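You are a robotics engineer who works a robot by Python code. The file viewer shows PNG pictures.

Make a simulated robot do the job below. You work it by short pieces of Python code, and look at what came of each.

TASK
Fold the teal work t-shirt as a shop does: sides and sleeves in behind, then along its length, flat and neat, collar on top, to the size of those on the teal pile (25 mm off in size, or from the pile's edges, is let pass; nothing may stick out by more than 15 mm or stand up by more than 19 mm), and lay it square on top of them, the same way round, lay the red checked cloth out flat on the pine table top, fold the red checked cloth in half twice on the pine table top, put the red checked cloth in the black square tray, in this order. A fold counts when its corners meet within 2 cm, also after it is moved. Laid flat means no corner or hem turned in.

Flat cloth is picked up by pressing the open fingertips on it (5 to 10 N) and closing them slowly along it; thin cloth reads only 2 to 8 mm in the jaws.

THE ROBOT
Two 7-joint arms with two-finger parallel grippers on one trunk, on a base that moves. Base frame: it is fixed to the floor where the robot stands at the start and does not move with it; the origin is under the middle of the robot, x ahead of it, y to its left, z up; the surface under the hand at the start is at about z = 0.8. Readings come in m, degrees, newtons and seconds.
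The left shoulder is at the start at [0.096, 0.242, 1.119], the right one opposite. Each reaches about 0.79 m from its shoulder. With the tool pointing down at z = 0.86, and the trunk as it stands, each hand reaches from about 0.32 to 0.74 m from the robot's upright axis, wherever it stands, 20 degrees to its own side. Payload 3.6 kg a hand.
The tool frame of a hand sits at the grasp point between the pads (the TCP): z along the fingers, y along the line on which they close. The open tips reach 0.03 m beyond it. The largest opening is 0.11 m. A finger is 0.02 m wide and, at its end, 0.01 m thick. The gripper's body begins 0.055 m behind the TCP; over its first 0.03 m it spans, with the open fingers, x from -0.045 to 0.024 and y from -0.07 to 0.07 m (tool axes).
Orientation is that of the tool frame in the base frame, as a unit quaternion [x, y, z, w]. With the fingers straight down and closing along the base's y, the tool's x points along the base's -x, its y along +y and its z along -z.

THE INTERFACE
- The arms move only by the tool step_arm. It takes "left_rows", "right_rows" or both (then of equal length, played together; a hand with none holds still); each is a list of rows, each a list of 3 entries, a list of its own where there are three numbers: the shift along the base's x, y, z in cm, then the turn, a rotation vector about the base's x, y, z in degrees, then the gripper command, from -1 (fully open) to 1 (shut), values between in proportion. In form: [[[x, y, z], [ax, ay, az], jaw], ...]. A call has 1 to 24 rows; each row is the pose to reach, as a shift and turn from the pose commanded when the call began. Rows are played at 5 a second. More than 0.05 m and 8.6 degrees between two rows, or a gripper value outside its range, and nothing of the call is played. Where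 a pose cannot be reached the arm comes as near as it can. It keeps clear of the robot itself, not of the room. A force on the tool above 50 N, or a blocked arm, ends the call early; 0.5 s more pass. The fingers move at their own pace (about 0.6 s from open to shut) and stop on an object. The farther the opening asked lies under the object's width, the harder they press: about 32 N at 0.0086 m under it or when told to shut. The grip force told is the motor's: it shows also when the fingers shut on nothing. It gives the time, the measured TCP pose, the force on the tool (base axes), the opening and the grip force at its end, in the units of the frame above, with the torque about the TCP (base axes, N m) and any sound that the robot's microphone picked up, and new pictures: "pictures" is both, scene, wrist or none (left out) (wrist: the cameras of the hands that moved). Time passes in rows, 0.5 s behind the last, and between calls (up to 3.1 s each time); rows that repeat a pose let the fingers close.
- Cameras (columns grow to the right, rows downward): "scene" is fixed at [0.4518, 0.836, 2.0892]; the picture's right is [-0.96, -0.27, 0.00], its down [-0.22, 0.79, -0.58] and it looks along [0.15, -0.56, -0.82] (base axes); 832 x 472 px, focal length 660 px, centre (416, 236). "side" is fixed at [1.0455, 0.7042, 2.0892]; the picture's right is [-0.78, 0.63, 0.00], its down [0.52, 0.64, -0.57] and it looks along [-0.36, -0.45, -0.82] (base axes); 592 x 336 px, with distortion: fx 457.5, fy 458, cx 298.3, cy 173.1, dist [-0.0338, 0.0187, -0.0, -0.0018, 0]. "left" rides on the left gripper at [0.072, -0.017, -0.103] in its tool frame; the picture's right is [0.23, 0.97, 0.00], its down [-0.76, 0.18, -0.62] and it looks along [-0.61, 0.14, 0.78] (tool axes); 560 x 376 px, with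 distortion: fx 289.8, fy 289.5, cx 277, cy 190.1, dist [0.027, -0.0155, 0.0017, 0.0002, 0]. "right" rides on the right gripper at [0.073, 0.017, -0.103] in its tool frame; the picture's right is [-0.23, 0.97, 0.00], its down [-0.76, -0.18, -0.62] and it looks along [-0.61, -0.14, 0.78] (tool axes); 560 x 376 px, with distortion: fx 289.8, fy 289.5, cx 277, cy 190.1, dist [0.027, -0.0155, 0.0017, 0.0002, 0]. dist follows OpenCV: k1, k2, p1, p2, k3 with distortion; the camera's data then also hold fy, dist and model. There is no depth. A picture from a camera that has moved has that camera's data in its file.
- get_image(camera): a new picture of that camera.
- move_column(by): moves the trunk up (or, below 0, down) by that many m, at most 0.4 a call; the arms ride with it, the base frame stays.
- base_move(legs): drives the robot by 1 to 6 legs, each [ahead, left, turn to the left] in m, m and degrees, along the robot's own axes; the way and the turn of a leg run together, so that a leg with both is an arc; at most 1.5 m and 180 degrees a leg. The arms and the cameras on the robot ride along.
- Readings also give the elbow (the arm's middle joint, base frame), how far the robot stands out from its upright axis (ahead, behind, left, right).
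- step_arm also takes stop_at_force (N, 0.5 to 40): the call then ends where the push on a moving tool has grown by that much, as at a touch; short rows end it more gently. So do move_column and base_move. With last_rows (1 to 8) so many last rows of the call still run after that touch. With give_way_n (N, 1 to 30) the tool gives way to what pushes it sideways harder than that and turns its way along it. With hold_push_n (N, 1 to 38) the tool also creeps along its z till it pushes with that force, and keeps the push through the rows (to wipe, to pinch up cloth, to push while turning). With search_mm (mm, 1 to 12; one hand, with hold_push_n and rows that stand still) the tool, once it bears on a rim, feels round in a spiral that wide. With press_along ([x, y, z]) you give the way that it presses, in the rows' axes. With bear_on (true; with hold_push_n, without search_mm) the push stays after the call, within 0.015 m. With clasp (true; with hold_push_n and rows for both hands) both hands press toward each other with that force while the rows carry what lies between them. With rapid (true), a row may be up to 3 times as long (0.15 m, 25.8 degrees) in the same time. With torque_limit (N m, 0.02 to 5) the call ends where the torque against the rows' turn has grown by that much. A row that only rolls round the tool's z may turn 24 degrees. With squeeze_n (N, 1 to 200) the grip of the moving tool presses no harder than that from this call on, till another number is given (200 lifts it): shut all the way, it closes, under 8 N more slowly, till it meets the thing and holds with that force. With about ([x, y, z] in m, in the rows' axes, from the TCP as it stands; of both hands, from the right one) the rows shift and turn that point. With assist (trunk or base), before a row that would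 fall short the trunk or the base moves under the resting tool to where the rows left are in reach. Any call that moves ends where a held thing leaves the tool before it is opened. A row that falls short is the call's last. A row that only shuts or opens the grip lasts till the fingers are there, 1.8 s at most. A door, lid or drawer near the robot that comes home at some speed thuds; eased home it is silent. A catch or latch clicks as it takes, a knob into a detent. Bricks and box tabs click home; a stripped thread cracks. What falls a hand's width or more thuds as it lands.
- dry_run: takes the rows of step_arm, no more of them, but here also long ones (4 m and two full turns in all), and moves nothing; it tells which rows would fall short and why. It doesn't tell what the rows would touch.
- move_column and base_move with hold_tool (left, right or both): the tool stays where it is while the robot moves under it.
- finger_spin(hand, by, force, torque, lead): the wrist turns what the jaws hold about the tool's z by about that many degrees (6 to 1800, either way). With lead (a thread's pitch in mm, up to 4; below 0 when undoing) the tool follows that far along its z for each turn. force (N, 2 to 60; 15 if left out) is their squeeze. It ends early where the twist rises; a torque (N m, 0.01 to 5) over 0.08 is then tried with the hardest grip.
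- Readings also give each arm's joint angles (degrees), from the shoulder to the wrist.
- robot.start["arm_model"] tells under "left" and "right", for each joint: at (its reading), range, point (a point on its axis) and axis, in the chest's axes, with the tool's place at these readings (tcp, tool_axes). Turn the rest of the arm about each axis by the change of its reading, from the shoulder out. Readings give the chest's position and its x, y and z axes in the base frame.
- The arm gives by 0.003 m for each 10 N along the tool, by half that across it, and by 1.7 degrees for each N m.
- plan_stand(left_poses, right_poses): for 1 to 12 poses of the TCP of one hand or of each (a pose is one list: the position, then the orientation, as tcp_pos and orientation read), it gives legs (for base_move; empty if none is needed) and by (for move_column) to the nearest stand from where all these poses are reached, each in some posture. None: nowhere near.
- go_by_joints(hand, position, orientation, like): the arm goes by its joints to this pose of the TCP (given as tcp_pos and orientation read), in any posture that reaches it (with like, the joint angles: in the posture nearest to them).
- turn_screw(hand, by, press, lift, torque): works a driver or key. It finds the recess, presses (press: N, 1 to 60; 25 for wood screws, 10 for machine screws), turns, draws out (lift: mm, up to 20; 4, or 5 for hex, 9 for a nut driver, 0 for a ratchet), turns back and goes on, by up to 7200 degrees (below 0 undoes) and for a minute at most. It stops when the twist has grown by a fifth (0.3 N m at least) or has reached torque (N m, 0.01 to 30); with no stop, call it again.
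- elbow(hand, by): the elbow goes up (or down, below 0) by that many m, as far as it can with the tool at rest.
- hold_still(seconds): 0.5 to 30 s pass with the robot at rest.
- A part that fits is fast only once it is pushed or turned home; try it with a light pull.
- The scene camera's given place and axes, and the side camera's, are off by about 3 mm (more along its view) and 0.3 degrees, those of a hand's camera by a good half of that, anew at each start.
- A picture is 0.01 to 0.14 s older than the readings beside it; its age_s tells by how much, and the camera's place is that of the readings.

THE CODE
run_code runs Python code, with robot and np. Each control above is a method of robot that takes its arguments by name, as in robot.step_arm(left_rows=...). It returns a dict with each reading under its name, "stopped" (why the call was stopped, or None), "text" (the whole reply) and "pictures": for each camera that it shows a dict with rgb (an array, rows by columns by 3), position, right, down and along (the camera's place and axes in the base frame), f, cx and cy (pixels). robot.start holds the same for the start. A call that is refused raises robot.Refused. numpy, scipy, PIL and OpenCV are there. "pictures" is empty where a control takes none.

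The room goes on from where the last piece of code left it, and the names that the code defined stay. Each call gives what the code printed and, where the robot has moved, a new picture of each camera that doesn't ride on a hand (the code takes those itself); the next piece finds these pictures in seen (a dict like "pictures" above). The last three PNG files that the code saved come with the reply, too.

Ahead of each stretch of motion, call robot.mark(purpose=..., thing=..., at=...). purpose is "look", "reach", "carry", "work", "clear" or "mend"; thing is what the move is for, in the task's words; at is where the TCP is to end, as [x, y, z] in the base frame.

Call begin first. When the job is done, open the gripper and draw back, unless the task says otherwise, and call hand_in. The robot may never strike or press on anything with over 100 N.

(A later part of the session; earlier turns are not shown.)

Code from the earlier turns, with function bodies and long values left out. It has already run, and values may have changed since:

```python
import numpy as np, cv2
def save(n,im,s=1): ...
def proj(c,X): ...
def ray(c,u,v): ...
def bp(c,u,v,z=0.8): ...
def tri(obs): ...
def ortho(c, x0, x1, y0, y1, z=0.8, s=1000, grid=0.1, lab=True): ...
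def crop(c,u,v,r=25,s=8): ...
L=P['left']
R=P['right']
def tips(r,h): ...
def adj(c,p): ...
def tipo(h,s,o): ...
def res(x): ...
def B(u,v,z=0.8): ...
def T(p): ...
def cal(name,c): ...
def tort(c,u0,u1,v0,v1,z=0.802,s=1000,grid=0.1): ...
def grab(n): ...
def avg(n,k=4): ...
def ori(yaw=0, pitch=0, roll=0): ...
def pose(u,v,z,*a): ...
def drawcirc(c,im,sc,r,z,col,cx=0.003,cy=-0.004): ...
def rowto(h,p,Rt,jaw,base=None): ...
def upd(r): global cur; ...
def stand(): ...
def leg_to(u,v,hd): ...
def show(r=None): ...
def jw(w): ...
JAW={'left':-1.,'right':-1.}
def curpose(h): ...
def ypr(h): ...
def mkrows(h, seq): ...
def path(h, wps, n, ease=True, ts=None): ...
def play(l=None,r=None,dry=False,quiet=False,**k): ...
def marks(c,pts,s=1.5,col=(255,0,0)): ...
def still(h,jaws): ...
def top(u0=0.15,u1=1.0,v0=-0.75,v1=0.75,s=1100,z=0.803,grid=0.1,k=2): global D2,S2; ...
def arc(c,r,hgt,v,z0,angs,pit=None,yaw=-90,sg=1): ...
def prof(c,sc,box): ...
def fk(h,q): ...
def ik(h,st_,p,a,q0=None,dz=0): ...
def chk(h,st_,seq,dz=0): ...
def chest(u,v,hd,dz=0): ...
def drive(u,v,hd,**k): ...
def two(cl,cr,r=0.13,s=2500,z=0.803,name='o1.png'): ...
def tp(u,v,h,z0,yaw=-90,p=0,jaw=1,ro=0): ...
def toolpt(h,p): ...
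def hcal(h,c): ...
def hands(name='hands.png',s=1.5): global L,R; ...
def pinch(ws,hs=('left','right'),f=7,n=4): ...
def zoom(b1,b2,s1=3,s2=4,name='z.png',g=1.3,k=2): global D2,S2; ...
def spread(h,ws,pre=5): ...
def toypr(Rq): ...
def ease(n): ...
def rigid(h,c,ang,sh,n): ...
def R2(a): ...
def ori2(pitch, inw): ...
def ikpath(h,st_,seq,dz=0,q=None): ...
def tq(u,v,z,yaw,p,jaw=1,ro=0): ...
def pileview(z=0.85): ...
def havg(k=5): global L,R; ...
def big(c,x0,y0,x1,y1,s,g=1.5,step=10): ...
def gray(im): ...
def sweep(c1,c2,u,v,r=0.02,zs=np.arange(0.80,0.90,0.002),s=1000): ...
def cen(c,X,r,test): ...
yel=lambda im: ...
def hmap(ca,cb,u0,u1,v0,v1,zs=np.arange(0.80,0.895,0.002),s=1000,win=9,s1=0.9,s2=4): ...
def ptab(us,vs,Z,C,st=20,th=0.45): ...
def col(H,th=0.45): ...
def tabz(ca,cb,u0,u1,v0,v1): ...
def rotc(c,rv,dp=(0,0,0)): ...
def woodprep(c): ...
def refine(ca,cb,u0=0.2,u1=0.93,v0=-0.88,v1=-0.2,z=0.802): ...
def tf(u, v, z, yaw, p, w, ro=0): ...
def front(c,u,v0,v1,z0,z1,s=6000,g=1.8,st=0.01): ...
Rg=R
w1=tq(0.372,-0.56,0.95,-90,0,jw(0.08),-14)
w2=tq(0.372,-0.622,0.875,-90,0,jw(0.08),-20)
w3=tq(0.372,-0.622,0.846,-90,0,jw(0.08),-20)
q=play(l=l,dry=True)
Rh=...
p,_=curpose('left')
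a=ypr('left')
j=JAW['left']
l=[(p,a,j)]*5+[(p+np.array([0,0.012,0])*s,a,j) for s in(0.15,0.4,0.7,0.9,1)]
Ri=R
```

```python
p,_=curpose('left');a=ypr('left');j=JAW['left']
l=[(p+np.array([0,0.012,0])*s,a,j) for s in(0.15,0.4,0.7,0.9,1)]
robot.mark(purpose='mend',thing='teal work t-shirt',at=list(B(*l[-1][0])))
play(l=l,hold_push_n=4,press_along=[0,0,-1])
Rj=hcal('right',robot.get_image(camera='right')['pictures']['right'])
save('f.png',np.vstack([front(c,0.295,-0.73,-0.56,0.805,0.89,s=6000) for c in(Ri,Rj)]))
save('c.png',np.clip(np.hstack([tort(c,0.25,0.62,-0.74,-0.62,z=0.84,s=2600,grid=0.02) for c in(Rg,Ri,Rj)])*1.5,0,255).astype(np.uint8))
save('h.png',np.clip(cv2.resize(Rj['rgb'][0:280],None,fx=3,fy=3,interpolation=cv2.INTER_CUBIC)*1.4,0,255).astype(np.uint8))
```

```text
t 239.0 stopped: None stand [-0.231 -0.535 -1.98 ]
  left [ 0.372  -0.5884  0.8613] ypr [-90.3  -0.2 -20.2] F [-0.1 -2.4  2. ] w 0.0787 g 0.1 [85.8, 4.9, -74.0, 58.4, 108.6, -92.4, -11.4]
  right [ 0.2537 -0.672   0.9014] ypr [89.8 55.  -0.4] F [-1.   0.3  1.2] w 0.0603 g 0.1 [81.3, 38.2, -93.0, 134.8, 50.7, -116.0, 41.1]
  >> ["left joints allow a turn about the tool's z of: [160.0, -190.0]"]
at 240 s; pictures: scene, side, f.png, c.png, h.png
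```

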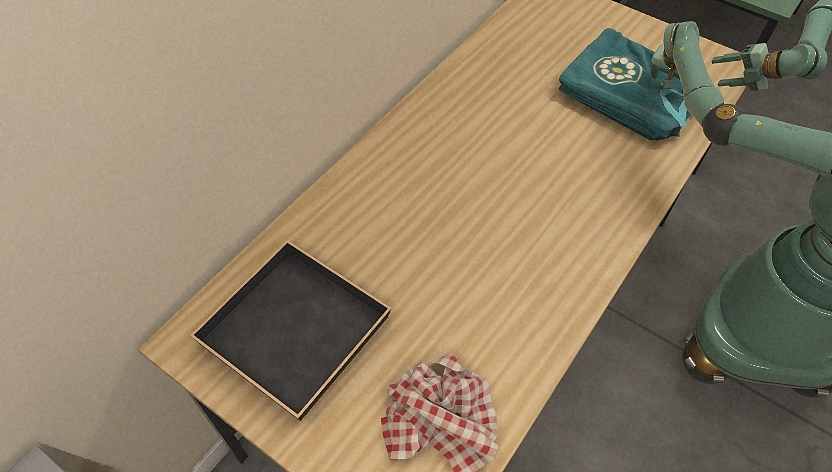

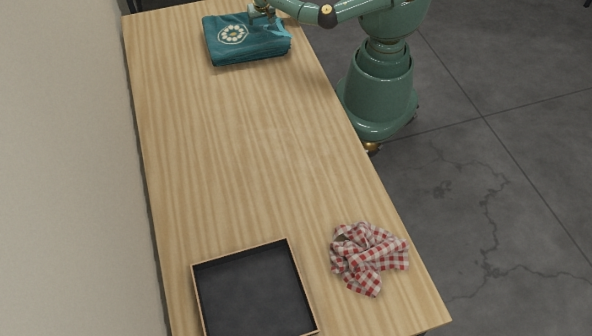

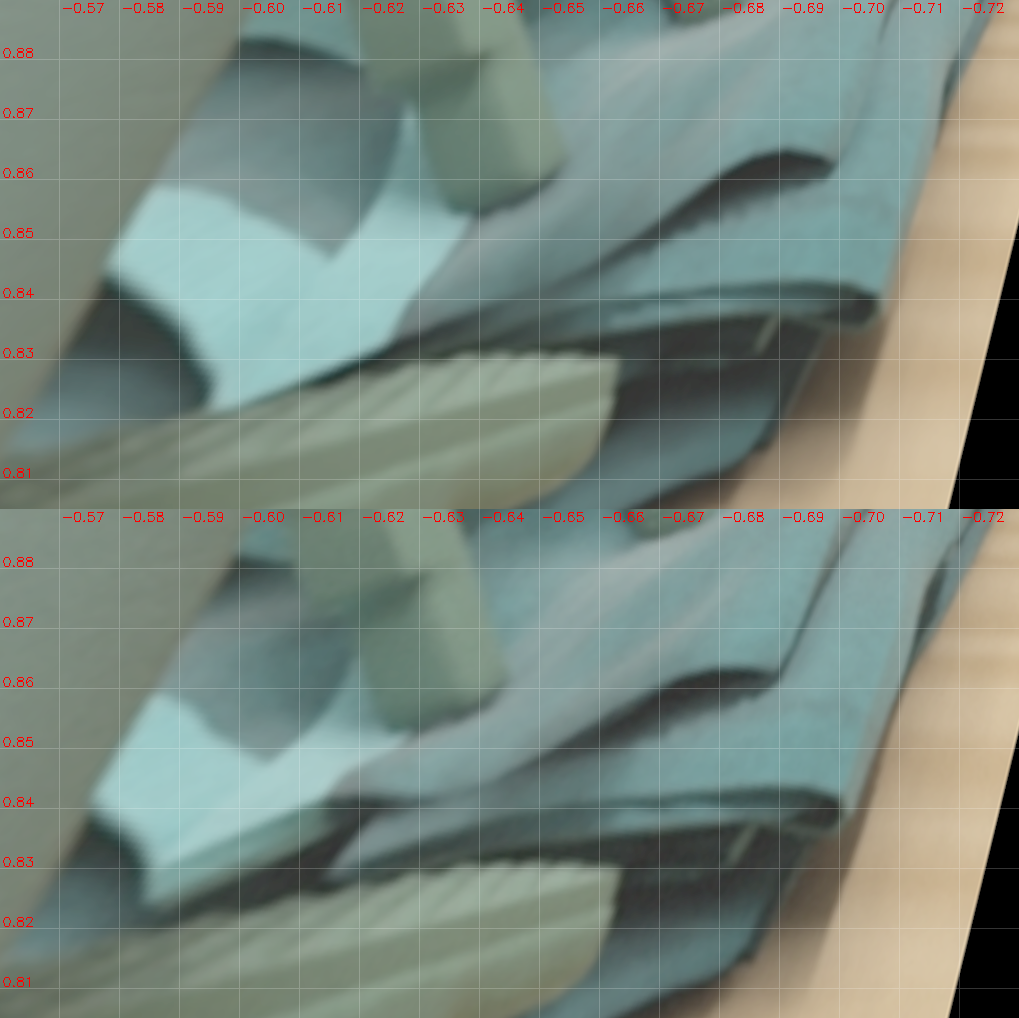

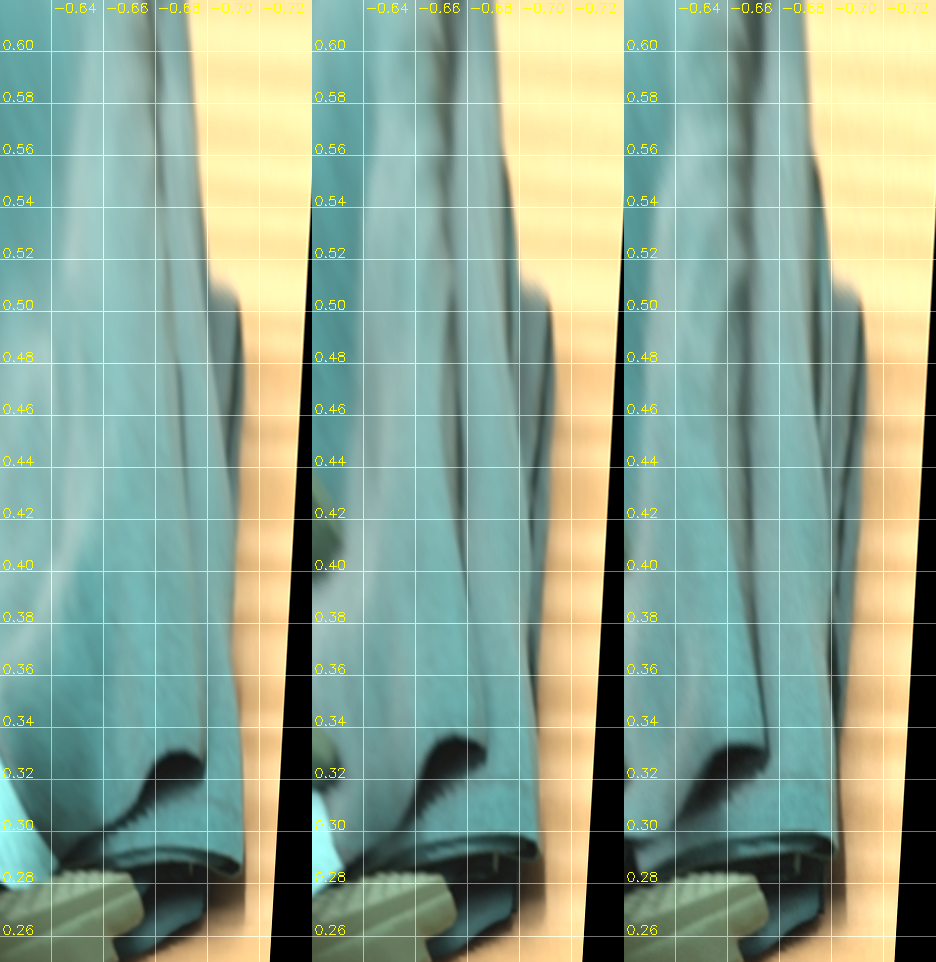

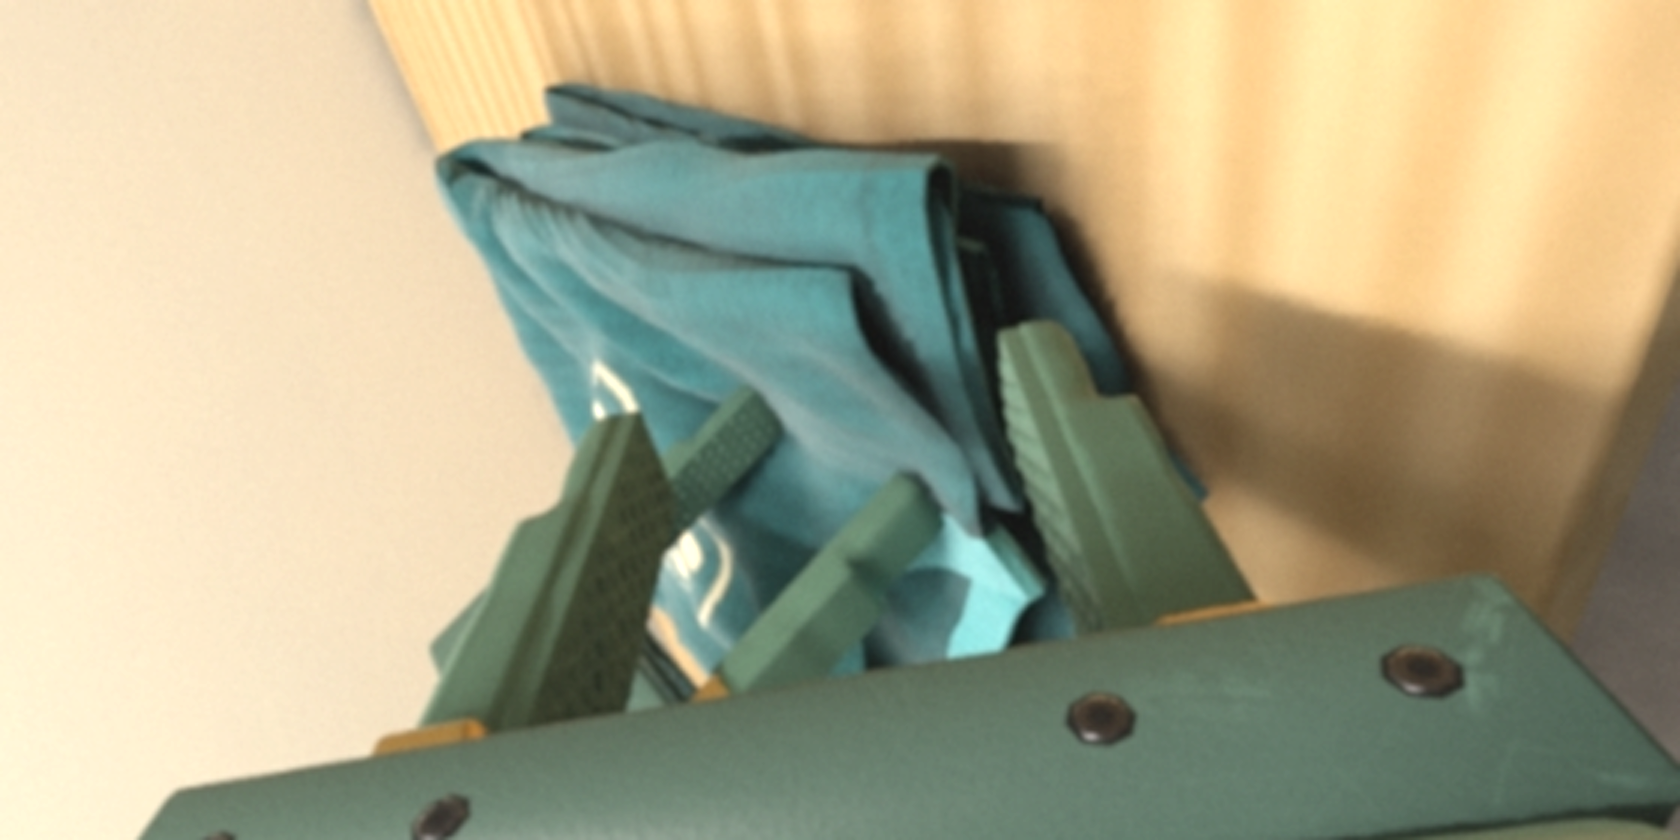

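```python
p,_=curpose('left')
ws=[(p[0],p[1],p[2]+0.03,-90,0,-20,jw(0.08)),(0.385,-0.56,0.97,-90,0,-10,jw(0.08))]
l=path('left',ws,7,ts=[0.45,1])
robot.mark(purpose='mend',thing='teal work t-shirt',at=list(B(*ws[-1][:3])))
play(l=l);havg(6);Rk=R;Lk=L
save('f.png',np.vstack([front(c,0.295,-0.73,-0.56,0.805,0.89,s=6000) for c in(Rg,Rk)]))
save('c.png',np.clip(np.hstack([tort(c,0.25,0.62,-0.74,-0.62,z=0.84,s=2600,grid=0.02) for c in(Rg,Rj,Rk)])*1.5,0,255).astype(np.uint8))
save('h.png',np.clip(cv2.resize(np.hstack([L['rgb'][0:280],R['rgb'][0:280]]),None,fx=1.7,fy=1.7,interpolation=cv2.INTER_CUBIC)*1.4,0,255).astype(np.uint8))
```

```text
t 242.5 stopped: None stand [-0.231 -0.535 -1.98 ]
  left [ 0.3847 -0.5592  0.9694] ypr [-89.6   0.2 -10. ] F [ 0.3 -0.2  0.2] w 0.0787 g 0.1 [100.0, 3.3, -75.5, 54.7, 122.4, -112.5, -0.1]
  right [ 0.2539 -0.6718  0.9013] ypr [90.  54.9 -0.2] F [-1.1  0.   1.3] w 0.0603 g 0.0 [81.3, 38.2, -93.0, 134.8, 50.7, -116.1, 41.1]
  >> ["left joints allow a turn about the tool's z of: [180.0, -190.0]"]
at 242 s; pictures: scene, side, f.png, c.png, h.png
```

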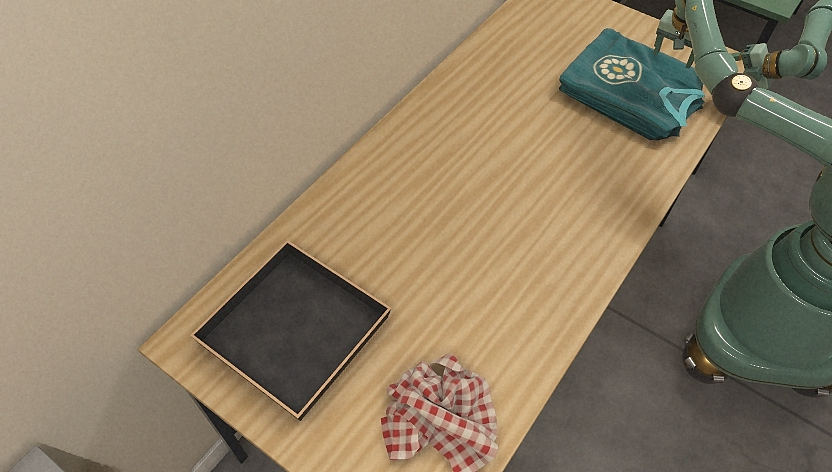

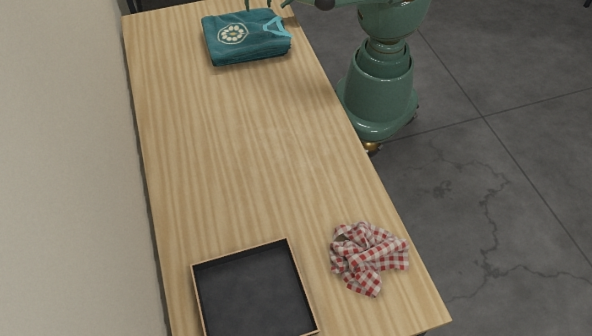

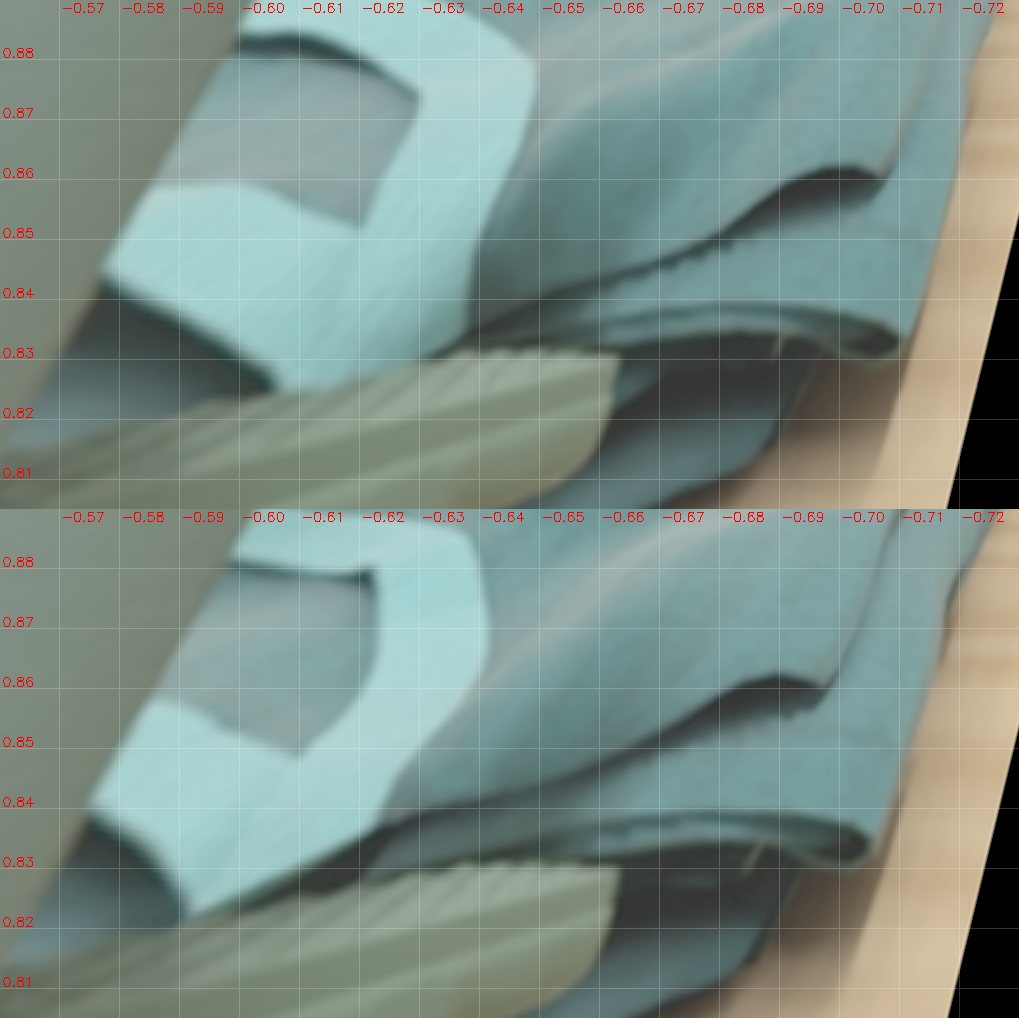

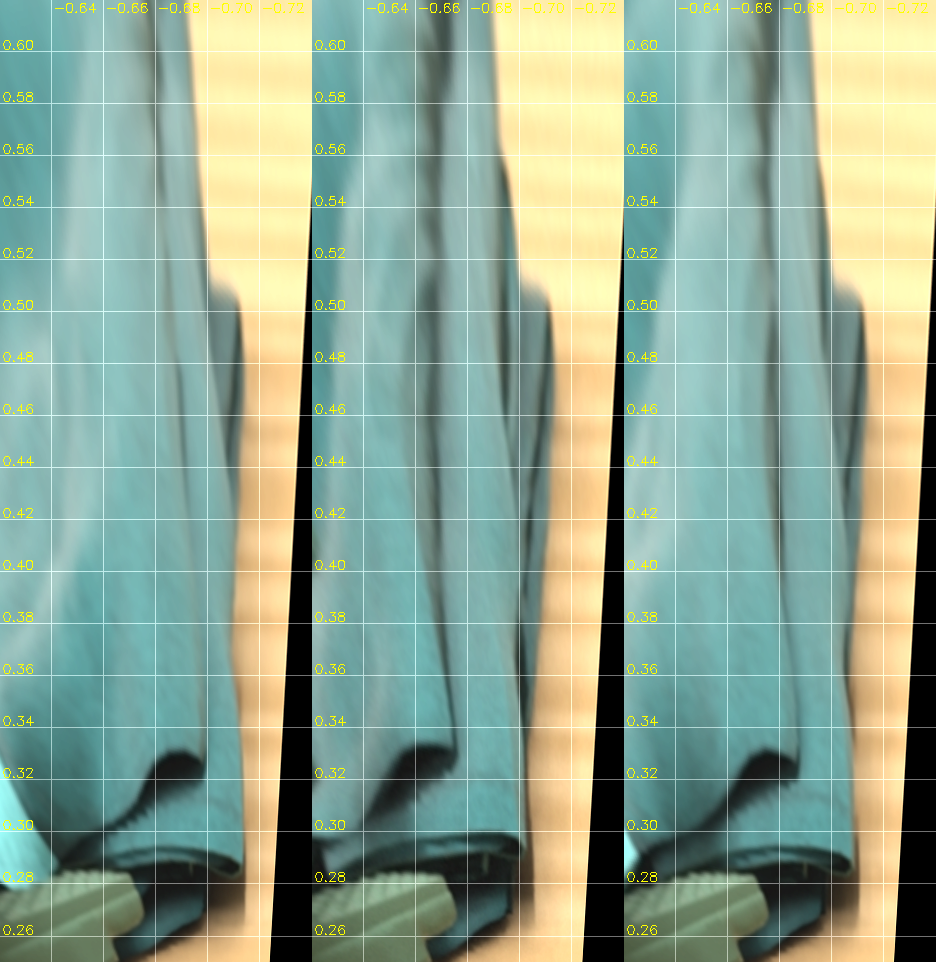

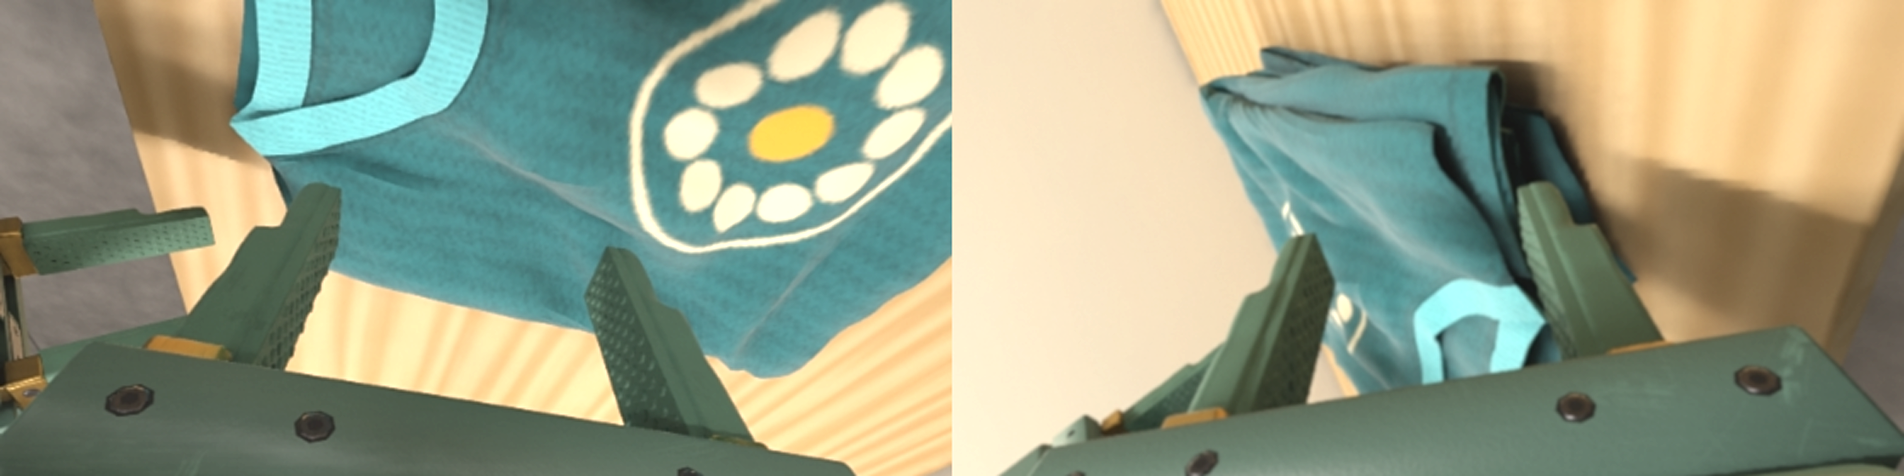

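```python
ws=[tf(0.282,-0.686,0.846,90,55,0.05),tf(0.294,-0.687,0.838,90,55,0.05),tf(0.303,-0.687,0.833,90,55,0.05),tf(0.312,-0.687,0.832,90,55,0.05)]
r=path('right',ws,7,ts=[0.35,0.6,0.8,1])
robot.mark(purpose='mend',thing='teal work t-shirt',at=list(B(*ws[-1][:3])))
play(r=r,stop_at_force=6)
Rl=hcal('right',robot.get_image(camera='right')['pictures']['right']);Ll=hcal('left',robot.get_image(camera='left')['pictures']['left'])
save('f.png',front(Rl,0.31,-0.73,-0.60,0.805,0.89,s=8000))
save('h.png',np.clip(cv2.resize(Rl['rgb'][0:280],None,fx=3,fy=3,interpolation=cv2.INTER_CUBIC)*1.4,0,255).astype(np.uint8))
```

```text
t 245.5 stopped: None stand [-0.231 -0.535 -1.98 ]
  left [ 0.3845 -0.5594  0.9692] ypr [-89.6   0.3 -10.2] F [ 0.2 -0.3  0. ] w 0.0787 g 0.0 [99.9, 3.3, -75.5, 54.6, 122.3, -112.5, -0.2]
  right [ 0.3071 -0.6868  0.879 ] ypr [90.1 55.3  0. ] F [-1.2 -0.2  1.1] w 0.0514 g 0.1 [83.1, 39.7, -95.3, 123.8, 42.0, -98.1, 31.6]
  >> ["right joints allow a turn about the tool's z of: [220.0, -240.0]"]
at 246 s; pictures: scene, side, f.png, h.png
```

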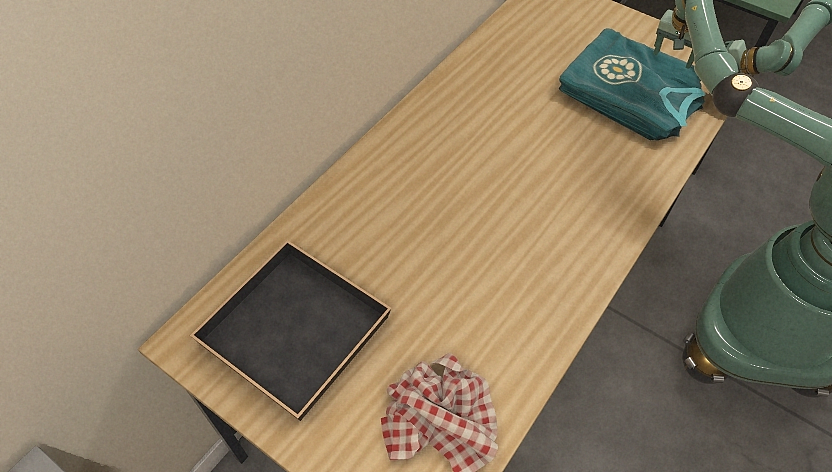

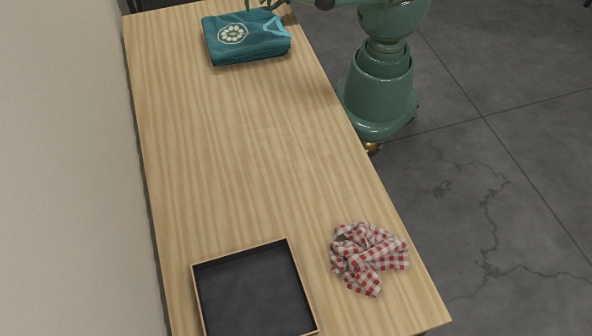

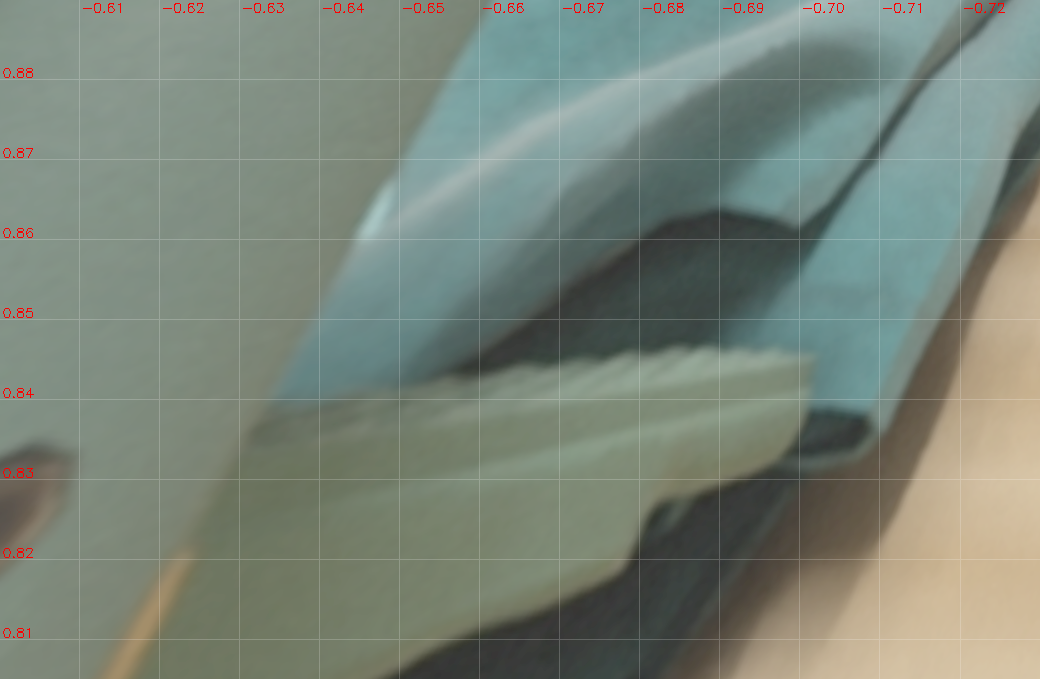

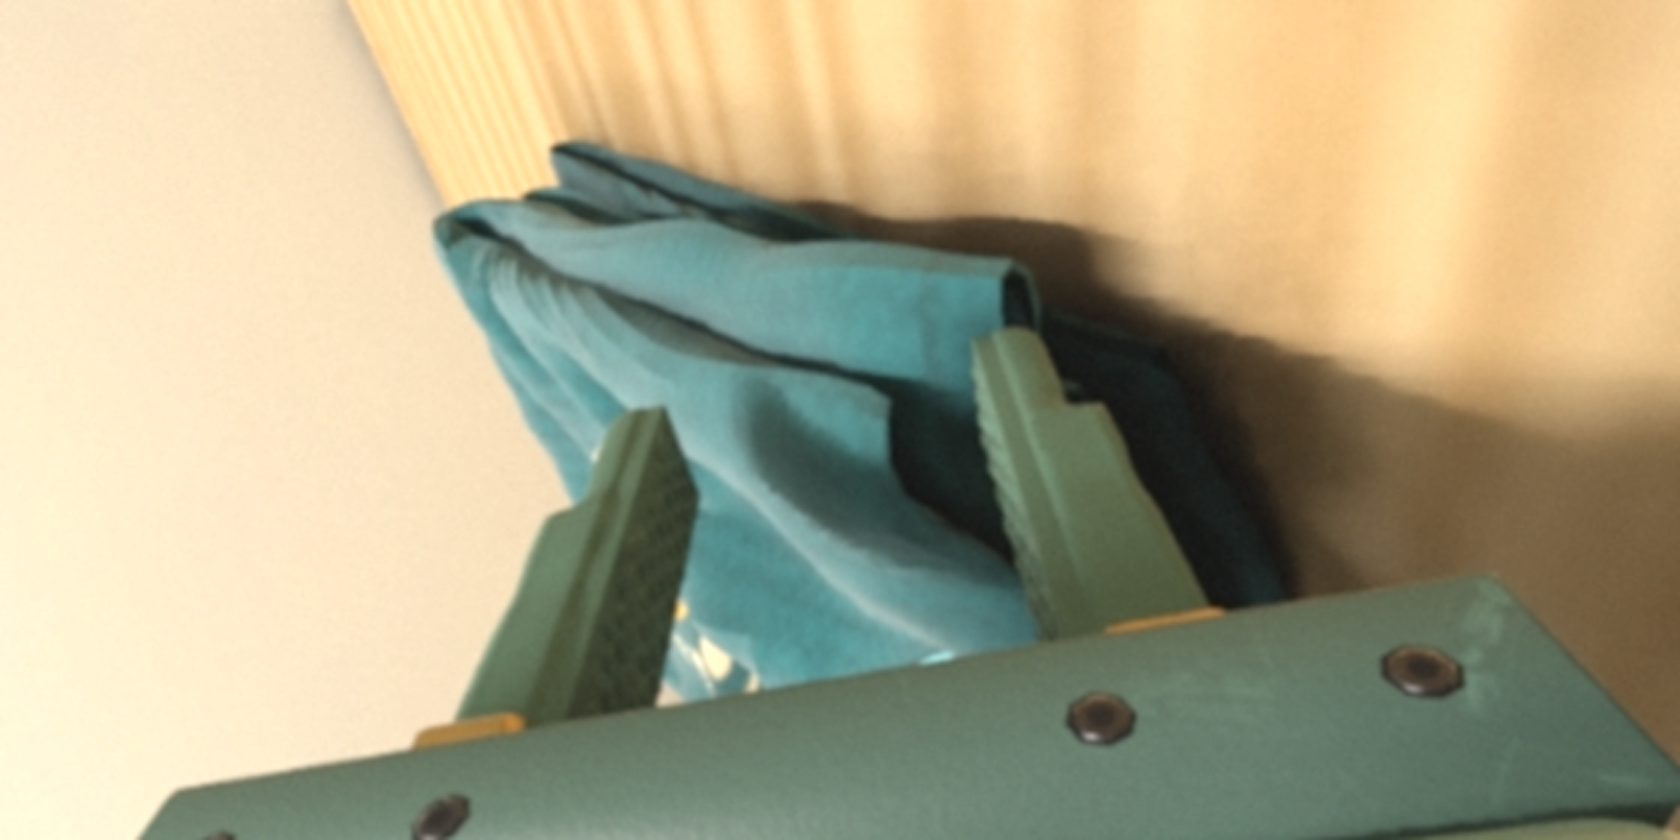

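```python
ws=[tf(0.316,-0.686,0.836,90,55,0.05),tf(0.324,-0.684,0.838,90,55,0.05),tf(0.326,-0.684,0.840,90,55,0.04)]
r=path('right',ws,4,ease=False)+[(np.array(tf(0.326,-0.684,z,90,55,w_)[:3]),np.array([90,55,0]),jw(w_)) for z,w_ in((0.841,0.028),(0.843,0.016),(0.845,0.006))]
r+=[(np.array(tf(0.326,-0.684,0.846,90,55,0.002)[:3]),np.array([90,55,0]),1)]*3
robot.mark(purpose='mend',thing='teal work t-shirt',at=list(B(*r[-1][0])))
play(r=r,squeeze_n=12)
Rm_=hcal('right',robot.get_image(camera='right')['pictures']['right']);Ll=hcal('left',robot.get_image(camera='left')['pictures']['left'])
save('f.png',front(Rm_,0.32,-0.73,-0.62,0.805,0.90,s=8000))
save('h.png',np.clip(cv2.resize(np.hstack([Ll['rgb'][0:280],Rm_['rgb'][0:280]]),None,fx=1.7,fy=1.7,interpolation=cv2.INTER_CUBIC)*1.4,0,255).astype(np.uint8))
```

```text
t 248.2 stopped: None stand [-0.231 -0.535 -1.98 ]
  left [ 0.3846 -0.5594  0.9692] ypr [-89.6   0.3 -10.2] F [ 0.1 -0.4  0.1] w 0.0787 g 0.0 [100.0, 3.3, -75.5, 54.7, 122.4, -112.5, -0.1]
  right [ 0.308  -0.6839  0.8718] ypr [89.8 54.7  0.2] F [-0.7  0.2  1.6] w 0.0214 g 0.4 [83.1, 39.1, -96.1, 122.8, 41.8, -97.3, 32.1]
  >> ["right joints allow a turn about the tool's z of: [220.0, -240.0]"]
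at 249 s; pictures: scene, side, f.png, h.png
```

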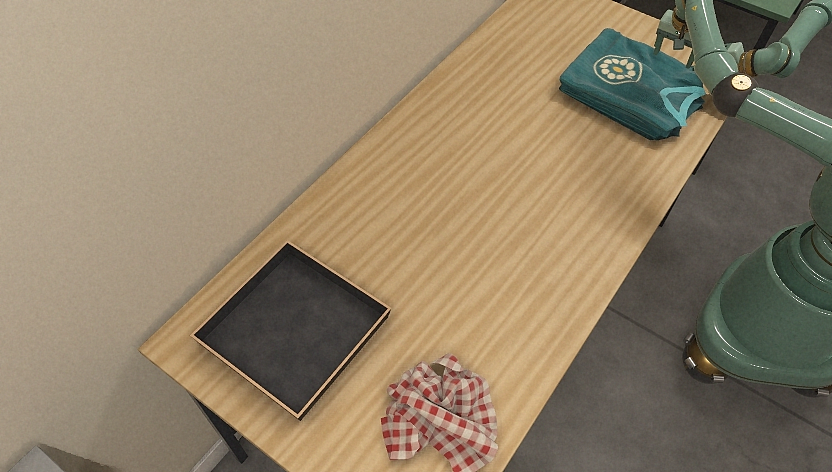

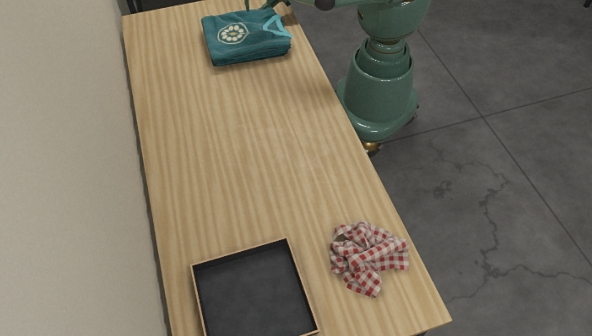

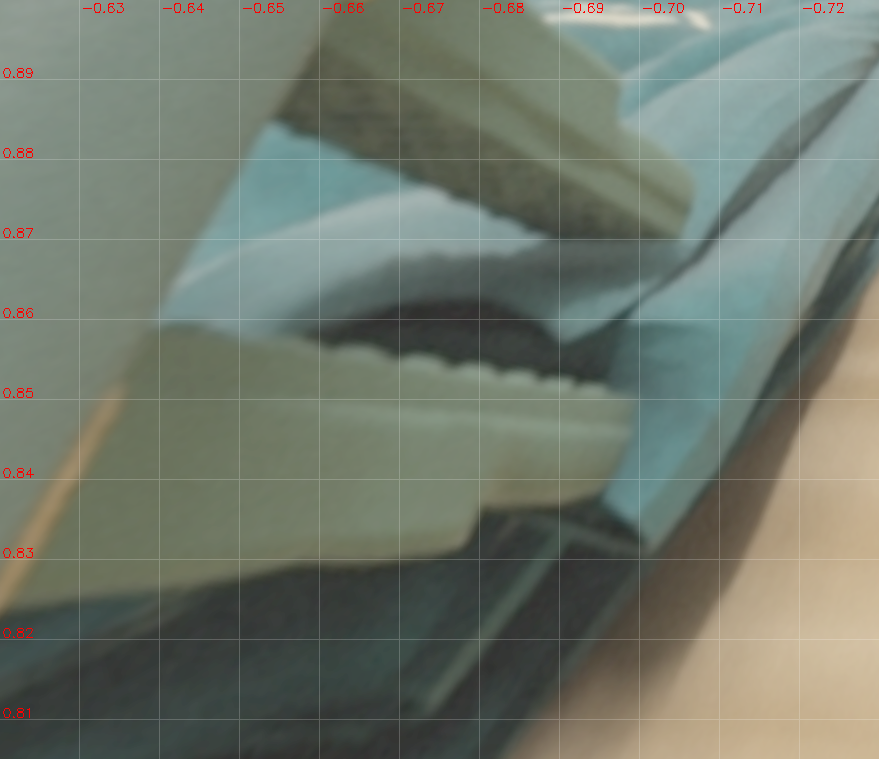

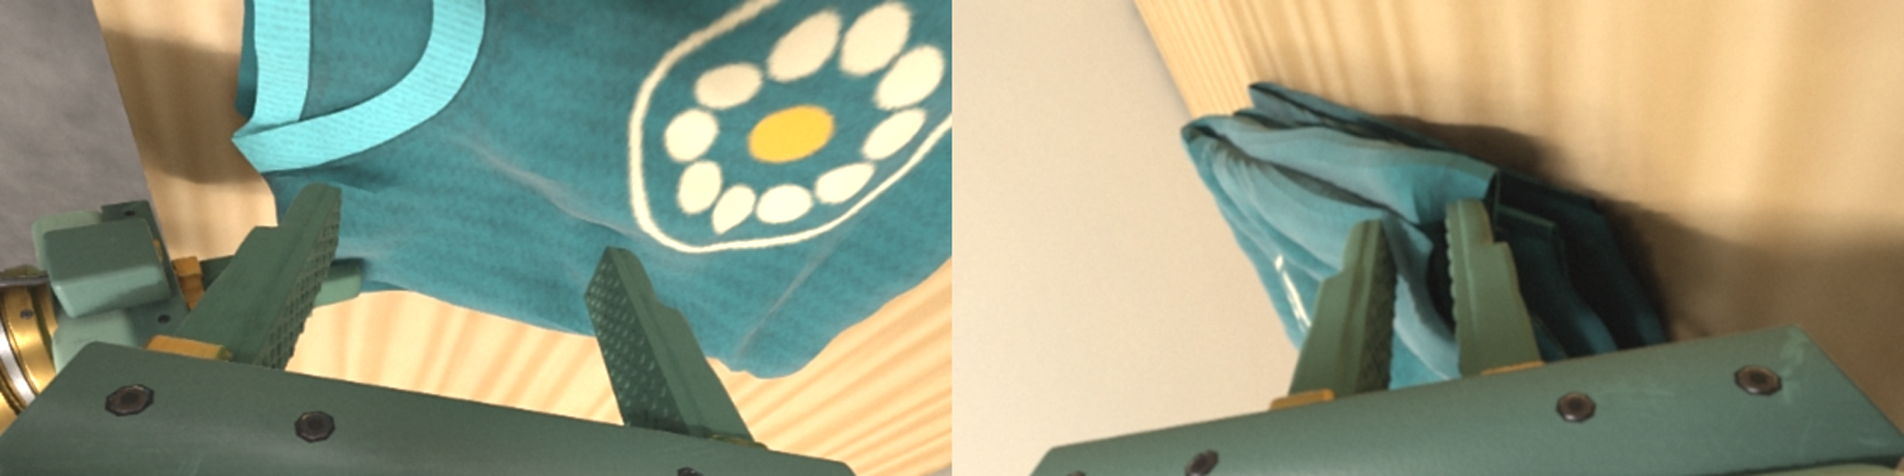

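```python
play(r=still('right',[1,1]))
Rm_=hcal('right',robot.get_image(camera='right')['pictures']['right']);Ll=hcal('left',robot.get_image(camera='left')['pictures']['left'])
save('h.png',np.clip(cv2.resize(Rm_['rgb'][30:250,120:460],None,fx=4.5,fy=4.5,interpolation=cv2.INTER_CUBIC)*1.6,0,255).astype(np.uint8))
save('g.png',np.clip(cv2.resize(Ll['rgb'][30:250,40:380],None,fx=4.5,fy=4.5,interpolation=cv2.INTER_CUBIC)*1.4,0,255).astype(np.uint8))
```

```text
t 249.9 stopped: None stand [-0.231 -0.535 -1.98 ]
  left [ 0.3845 -0.5594  0.9691] ypr [-89.6   0.3 -10.2] F [ 0.1 -0.4  0.1] w 0.0787 g 0.0 [100.0, 3.3, -75.5, 54.7, 122.4, -112.5, -0.1]
  right [ 0.3081 -0.684   0.8708] ypr [89.8 54.8 -0.1] F [-0.5  0.   1.5] w 0.0073 g 10.2 [83.0, 39.0, -96.1, 122.7, 41.6, -97.4, 32.0]
  >> ["right joints allow a turn about the tool's z of: [220.0, -240.0]"]
at 250 s; pictures: scene, side, h.png, g.png
```

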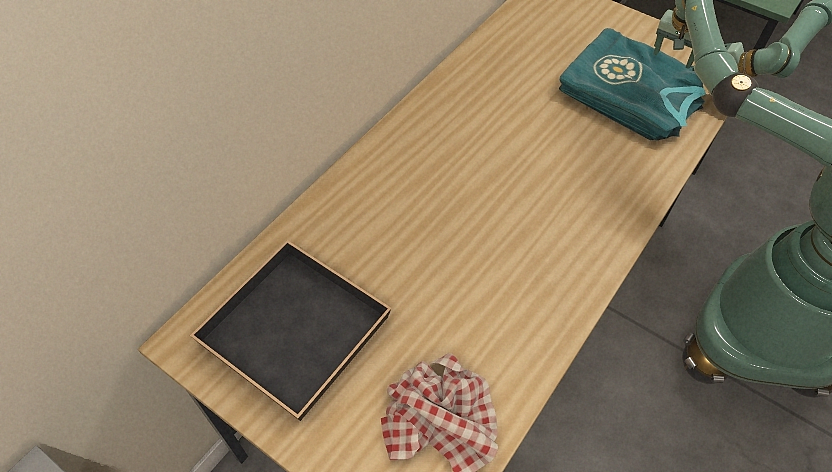

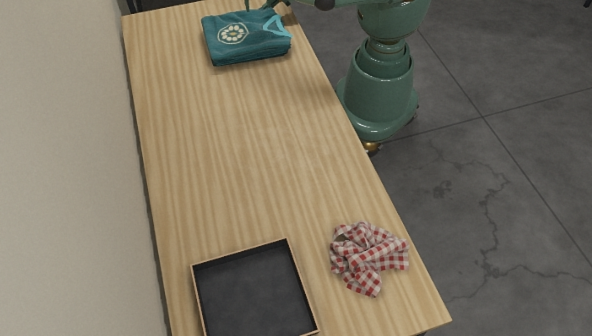

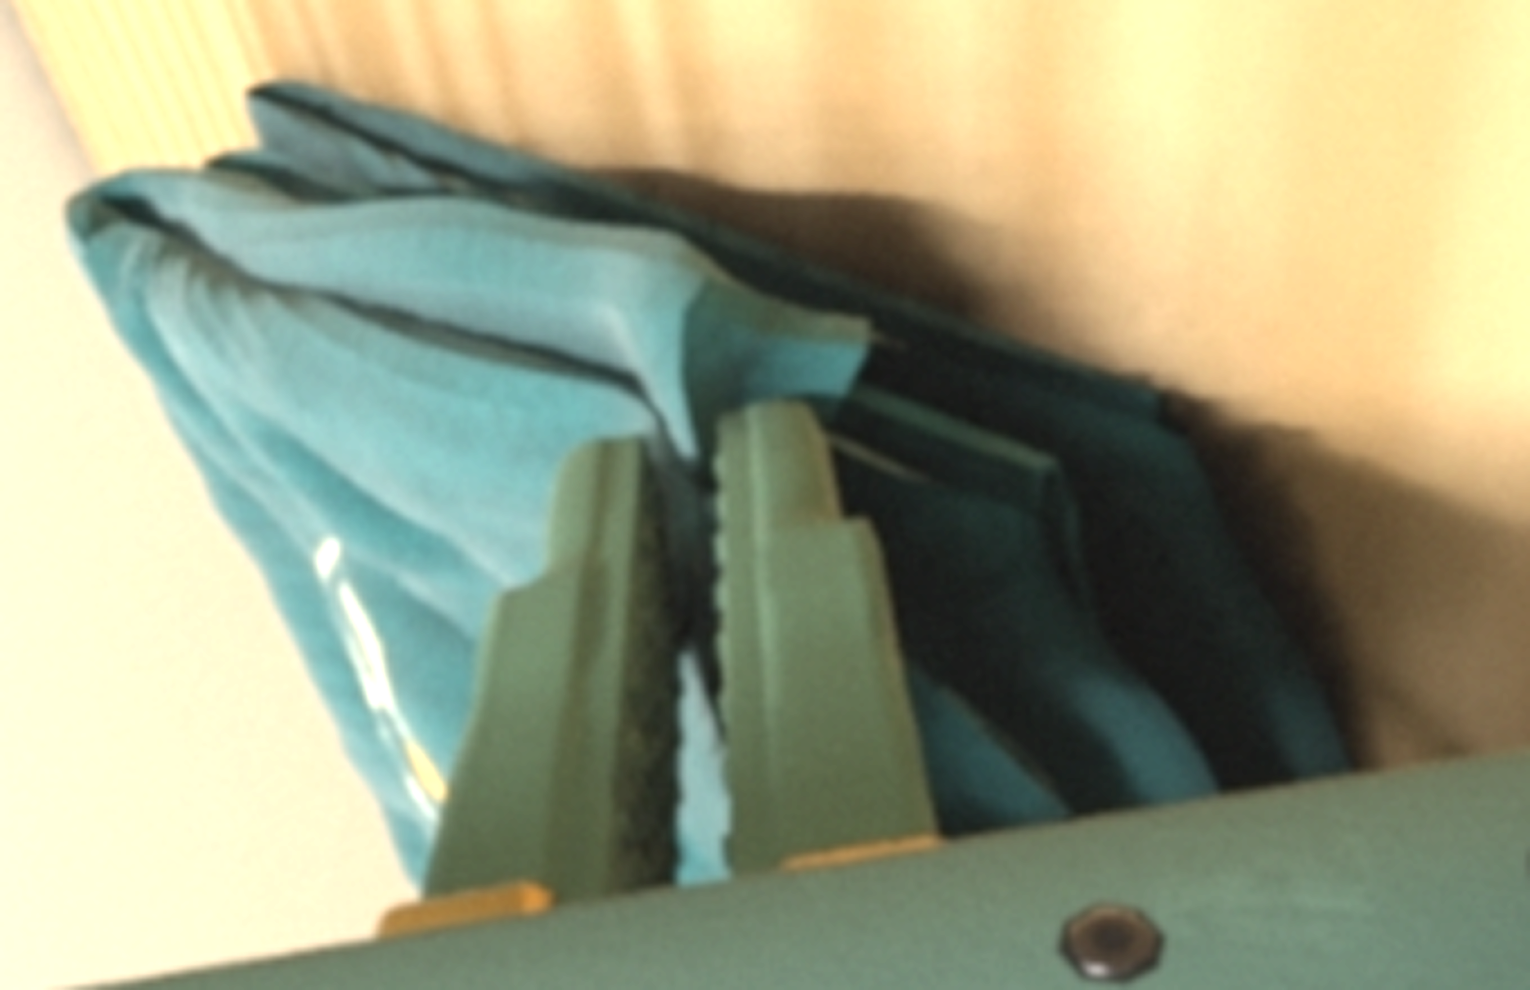

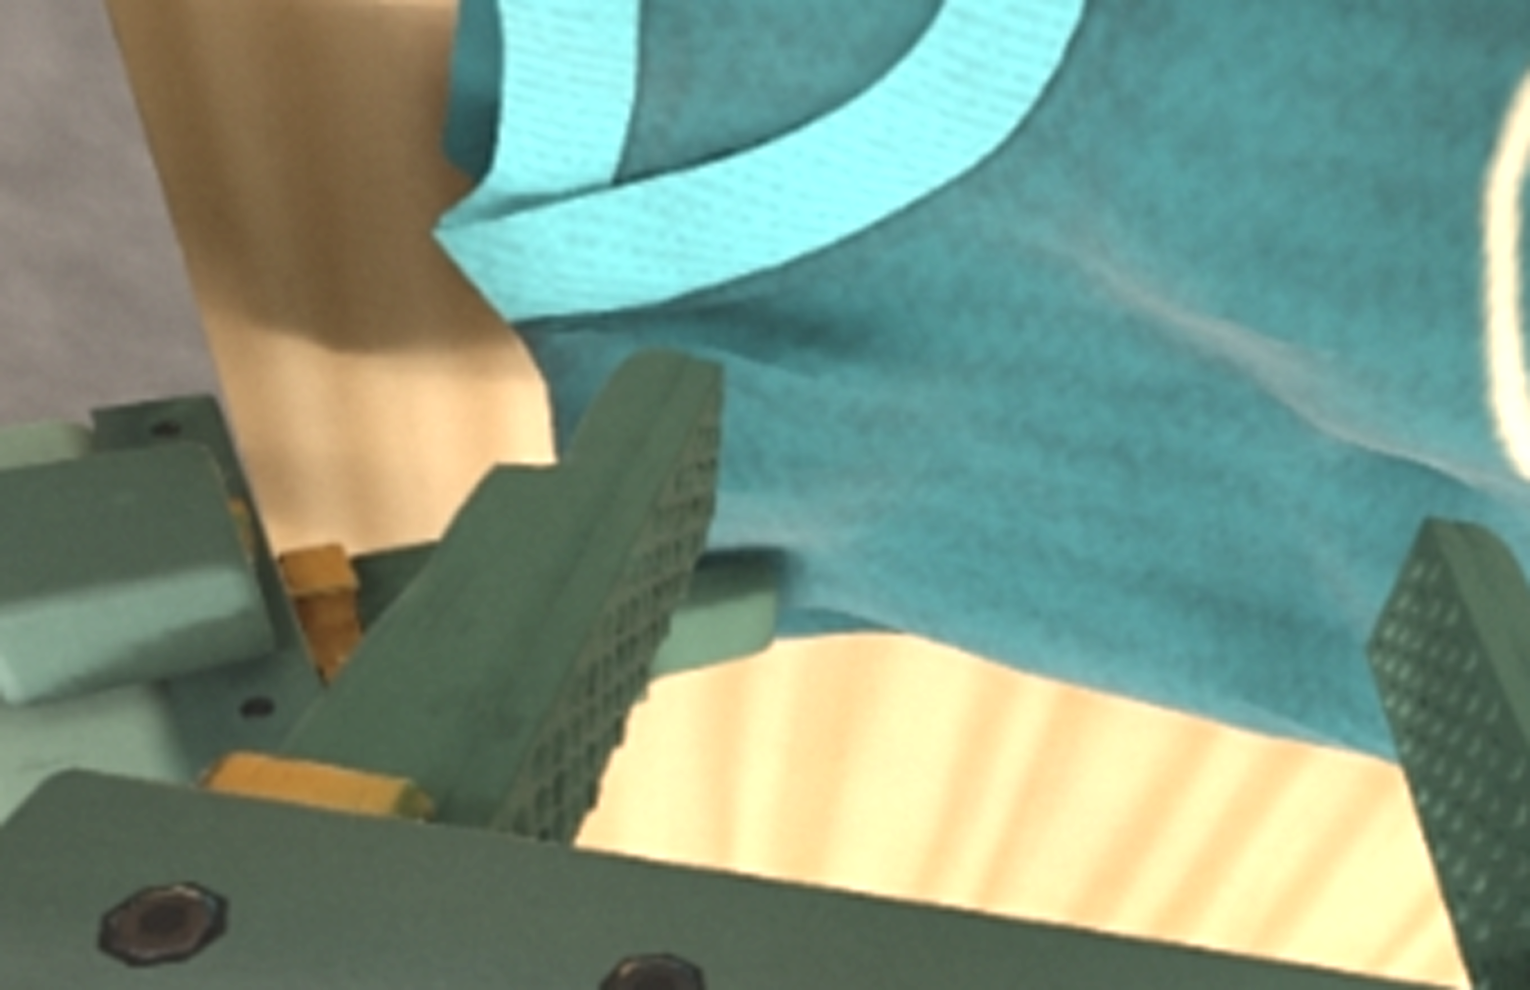

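```python
p,_=curpose('right');a=ypr('right')
r=path('right',[(p[0]-0.019,p[1]-0.005,p[2]+0.006,90,55,0,1)],4)
robot.mark(purpose='mend',thing='teal work t-shirt',at=list(B(*r[-1][0])))
play(r=r)
Rm_=hcal('right',robot.get_image(camera='right')['pictures']['right']);Ll=hcal('left',robot.get_image(camera='left')['pictures']['left'])
save('h.png',np.clip(cv2.resize(Rm_['rgb'][30:250,120:460],None,fx=4.5,fy=4.5,interpolation=cv2.INTER_CUBIC)*1.6,0,255).astype(np.uint8))
save('g.png',np.clip(cv2.resize(Ll['rgb'][30:250,40:380],None,fx=4.5,fy=4.5,interpolation=cv2.INTER_CUBIC)*1.4,0,255).astype(np.uint8))
```

```text
t 251.2 stopped: None stand [-0.231 -0.535 -1.98 ]
  left [ 0.3846 -0.5594  0.9691] ypr [-89.6   0.3 -10.2] F [ 0.2 -0.3  0.1] w 0.0787 g 0.2 [100.0, 3.3, -75.5, 54.7, 122.4, -112.5, -0.1]
  right [ 0.2891 -0.6891  0.8771] ypr [89.8 54.8 -0.1] F [-0.   0.6  1.1] w 0.0073 g 9.9 [82.2, 40.9, -95.6, 127.4, 42.7, -101.3, 33.8]
  >> ["right joints allow a turn about the tool's z of: [220.0, -240.0]"]
at 253 s; pictures: scene, side, h.png, g.png
```

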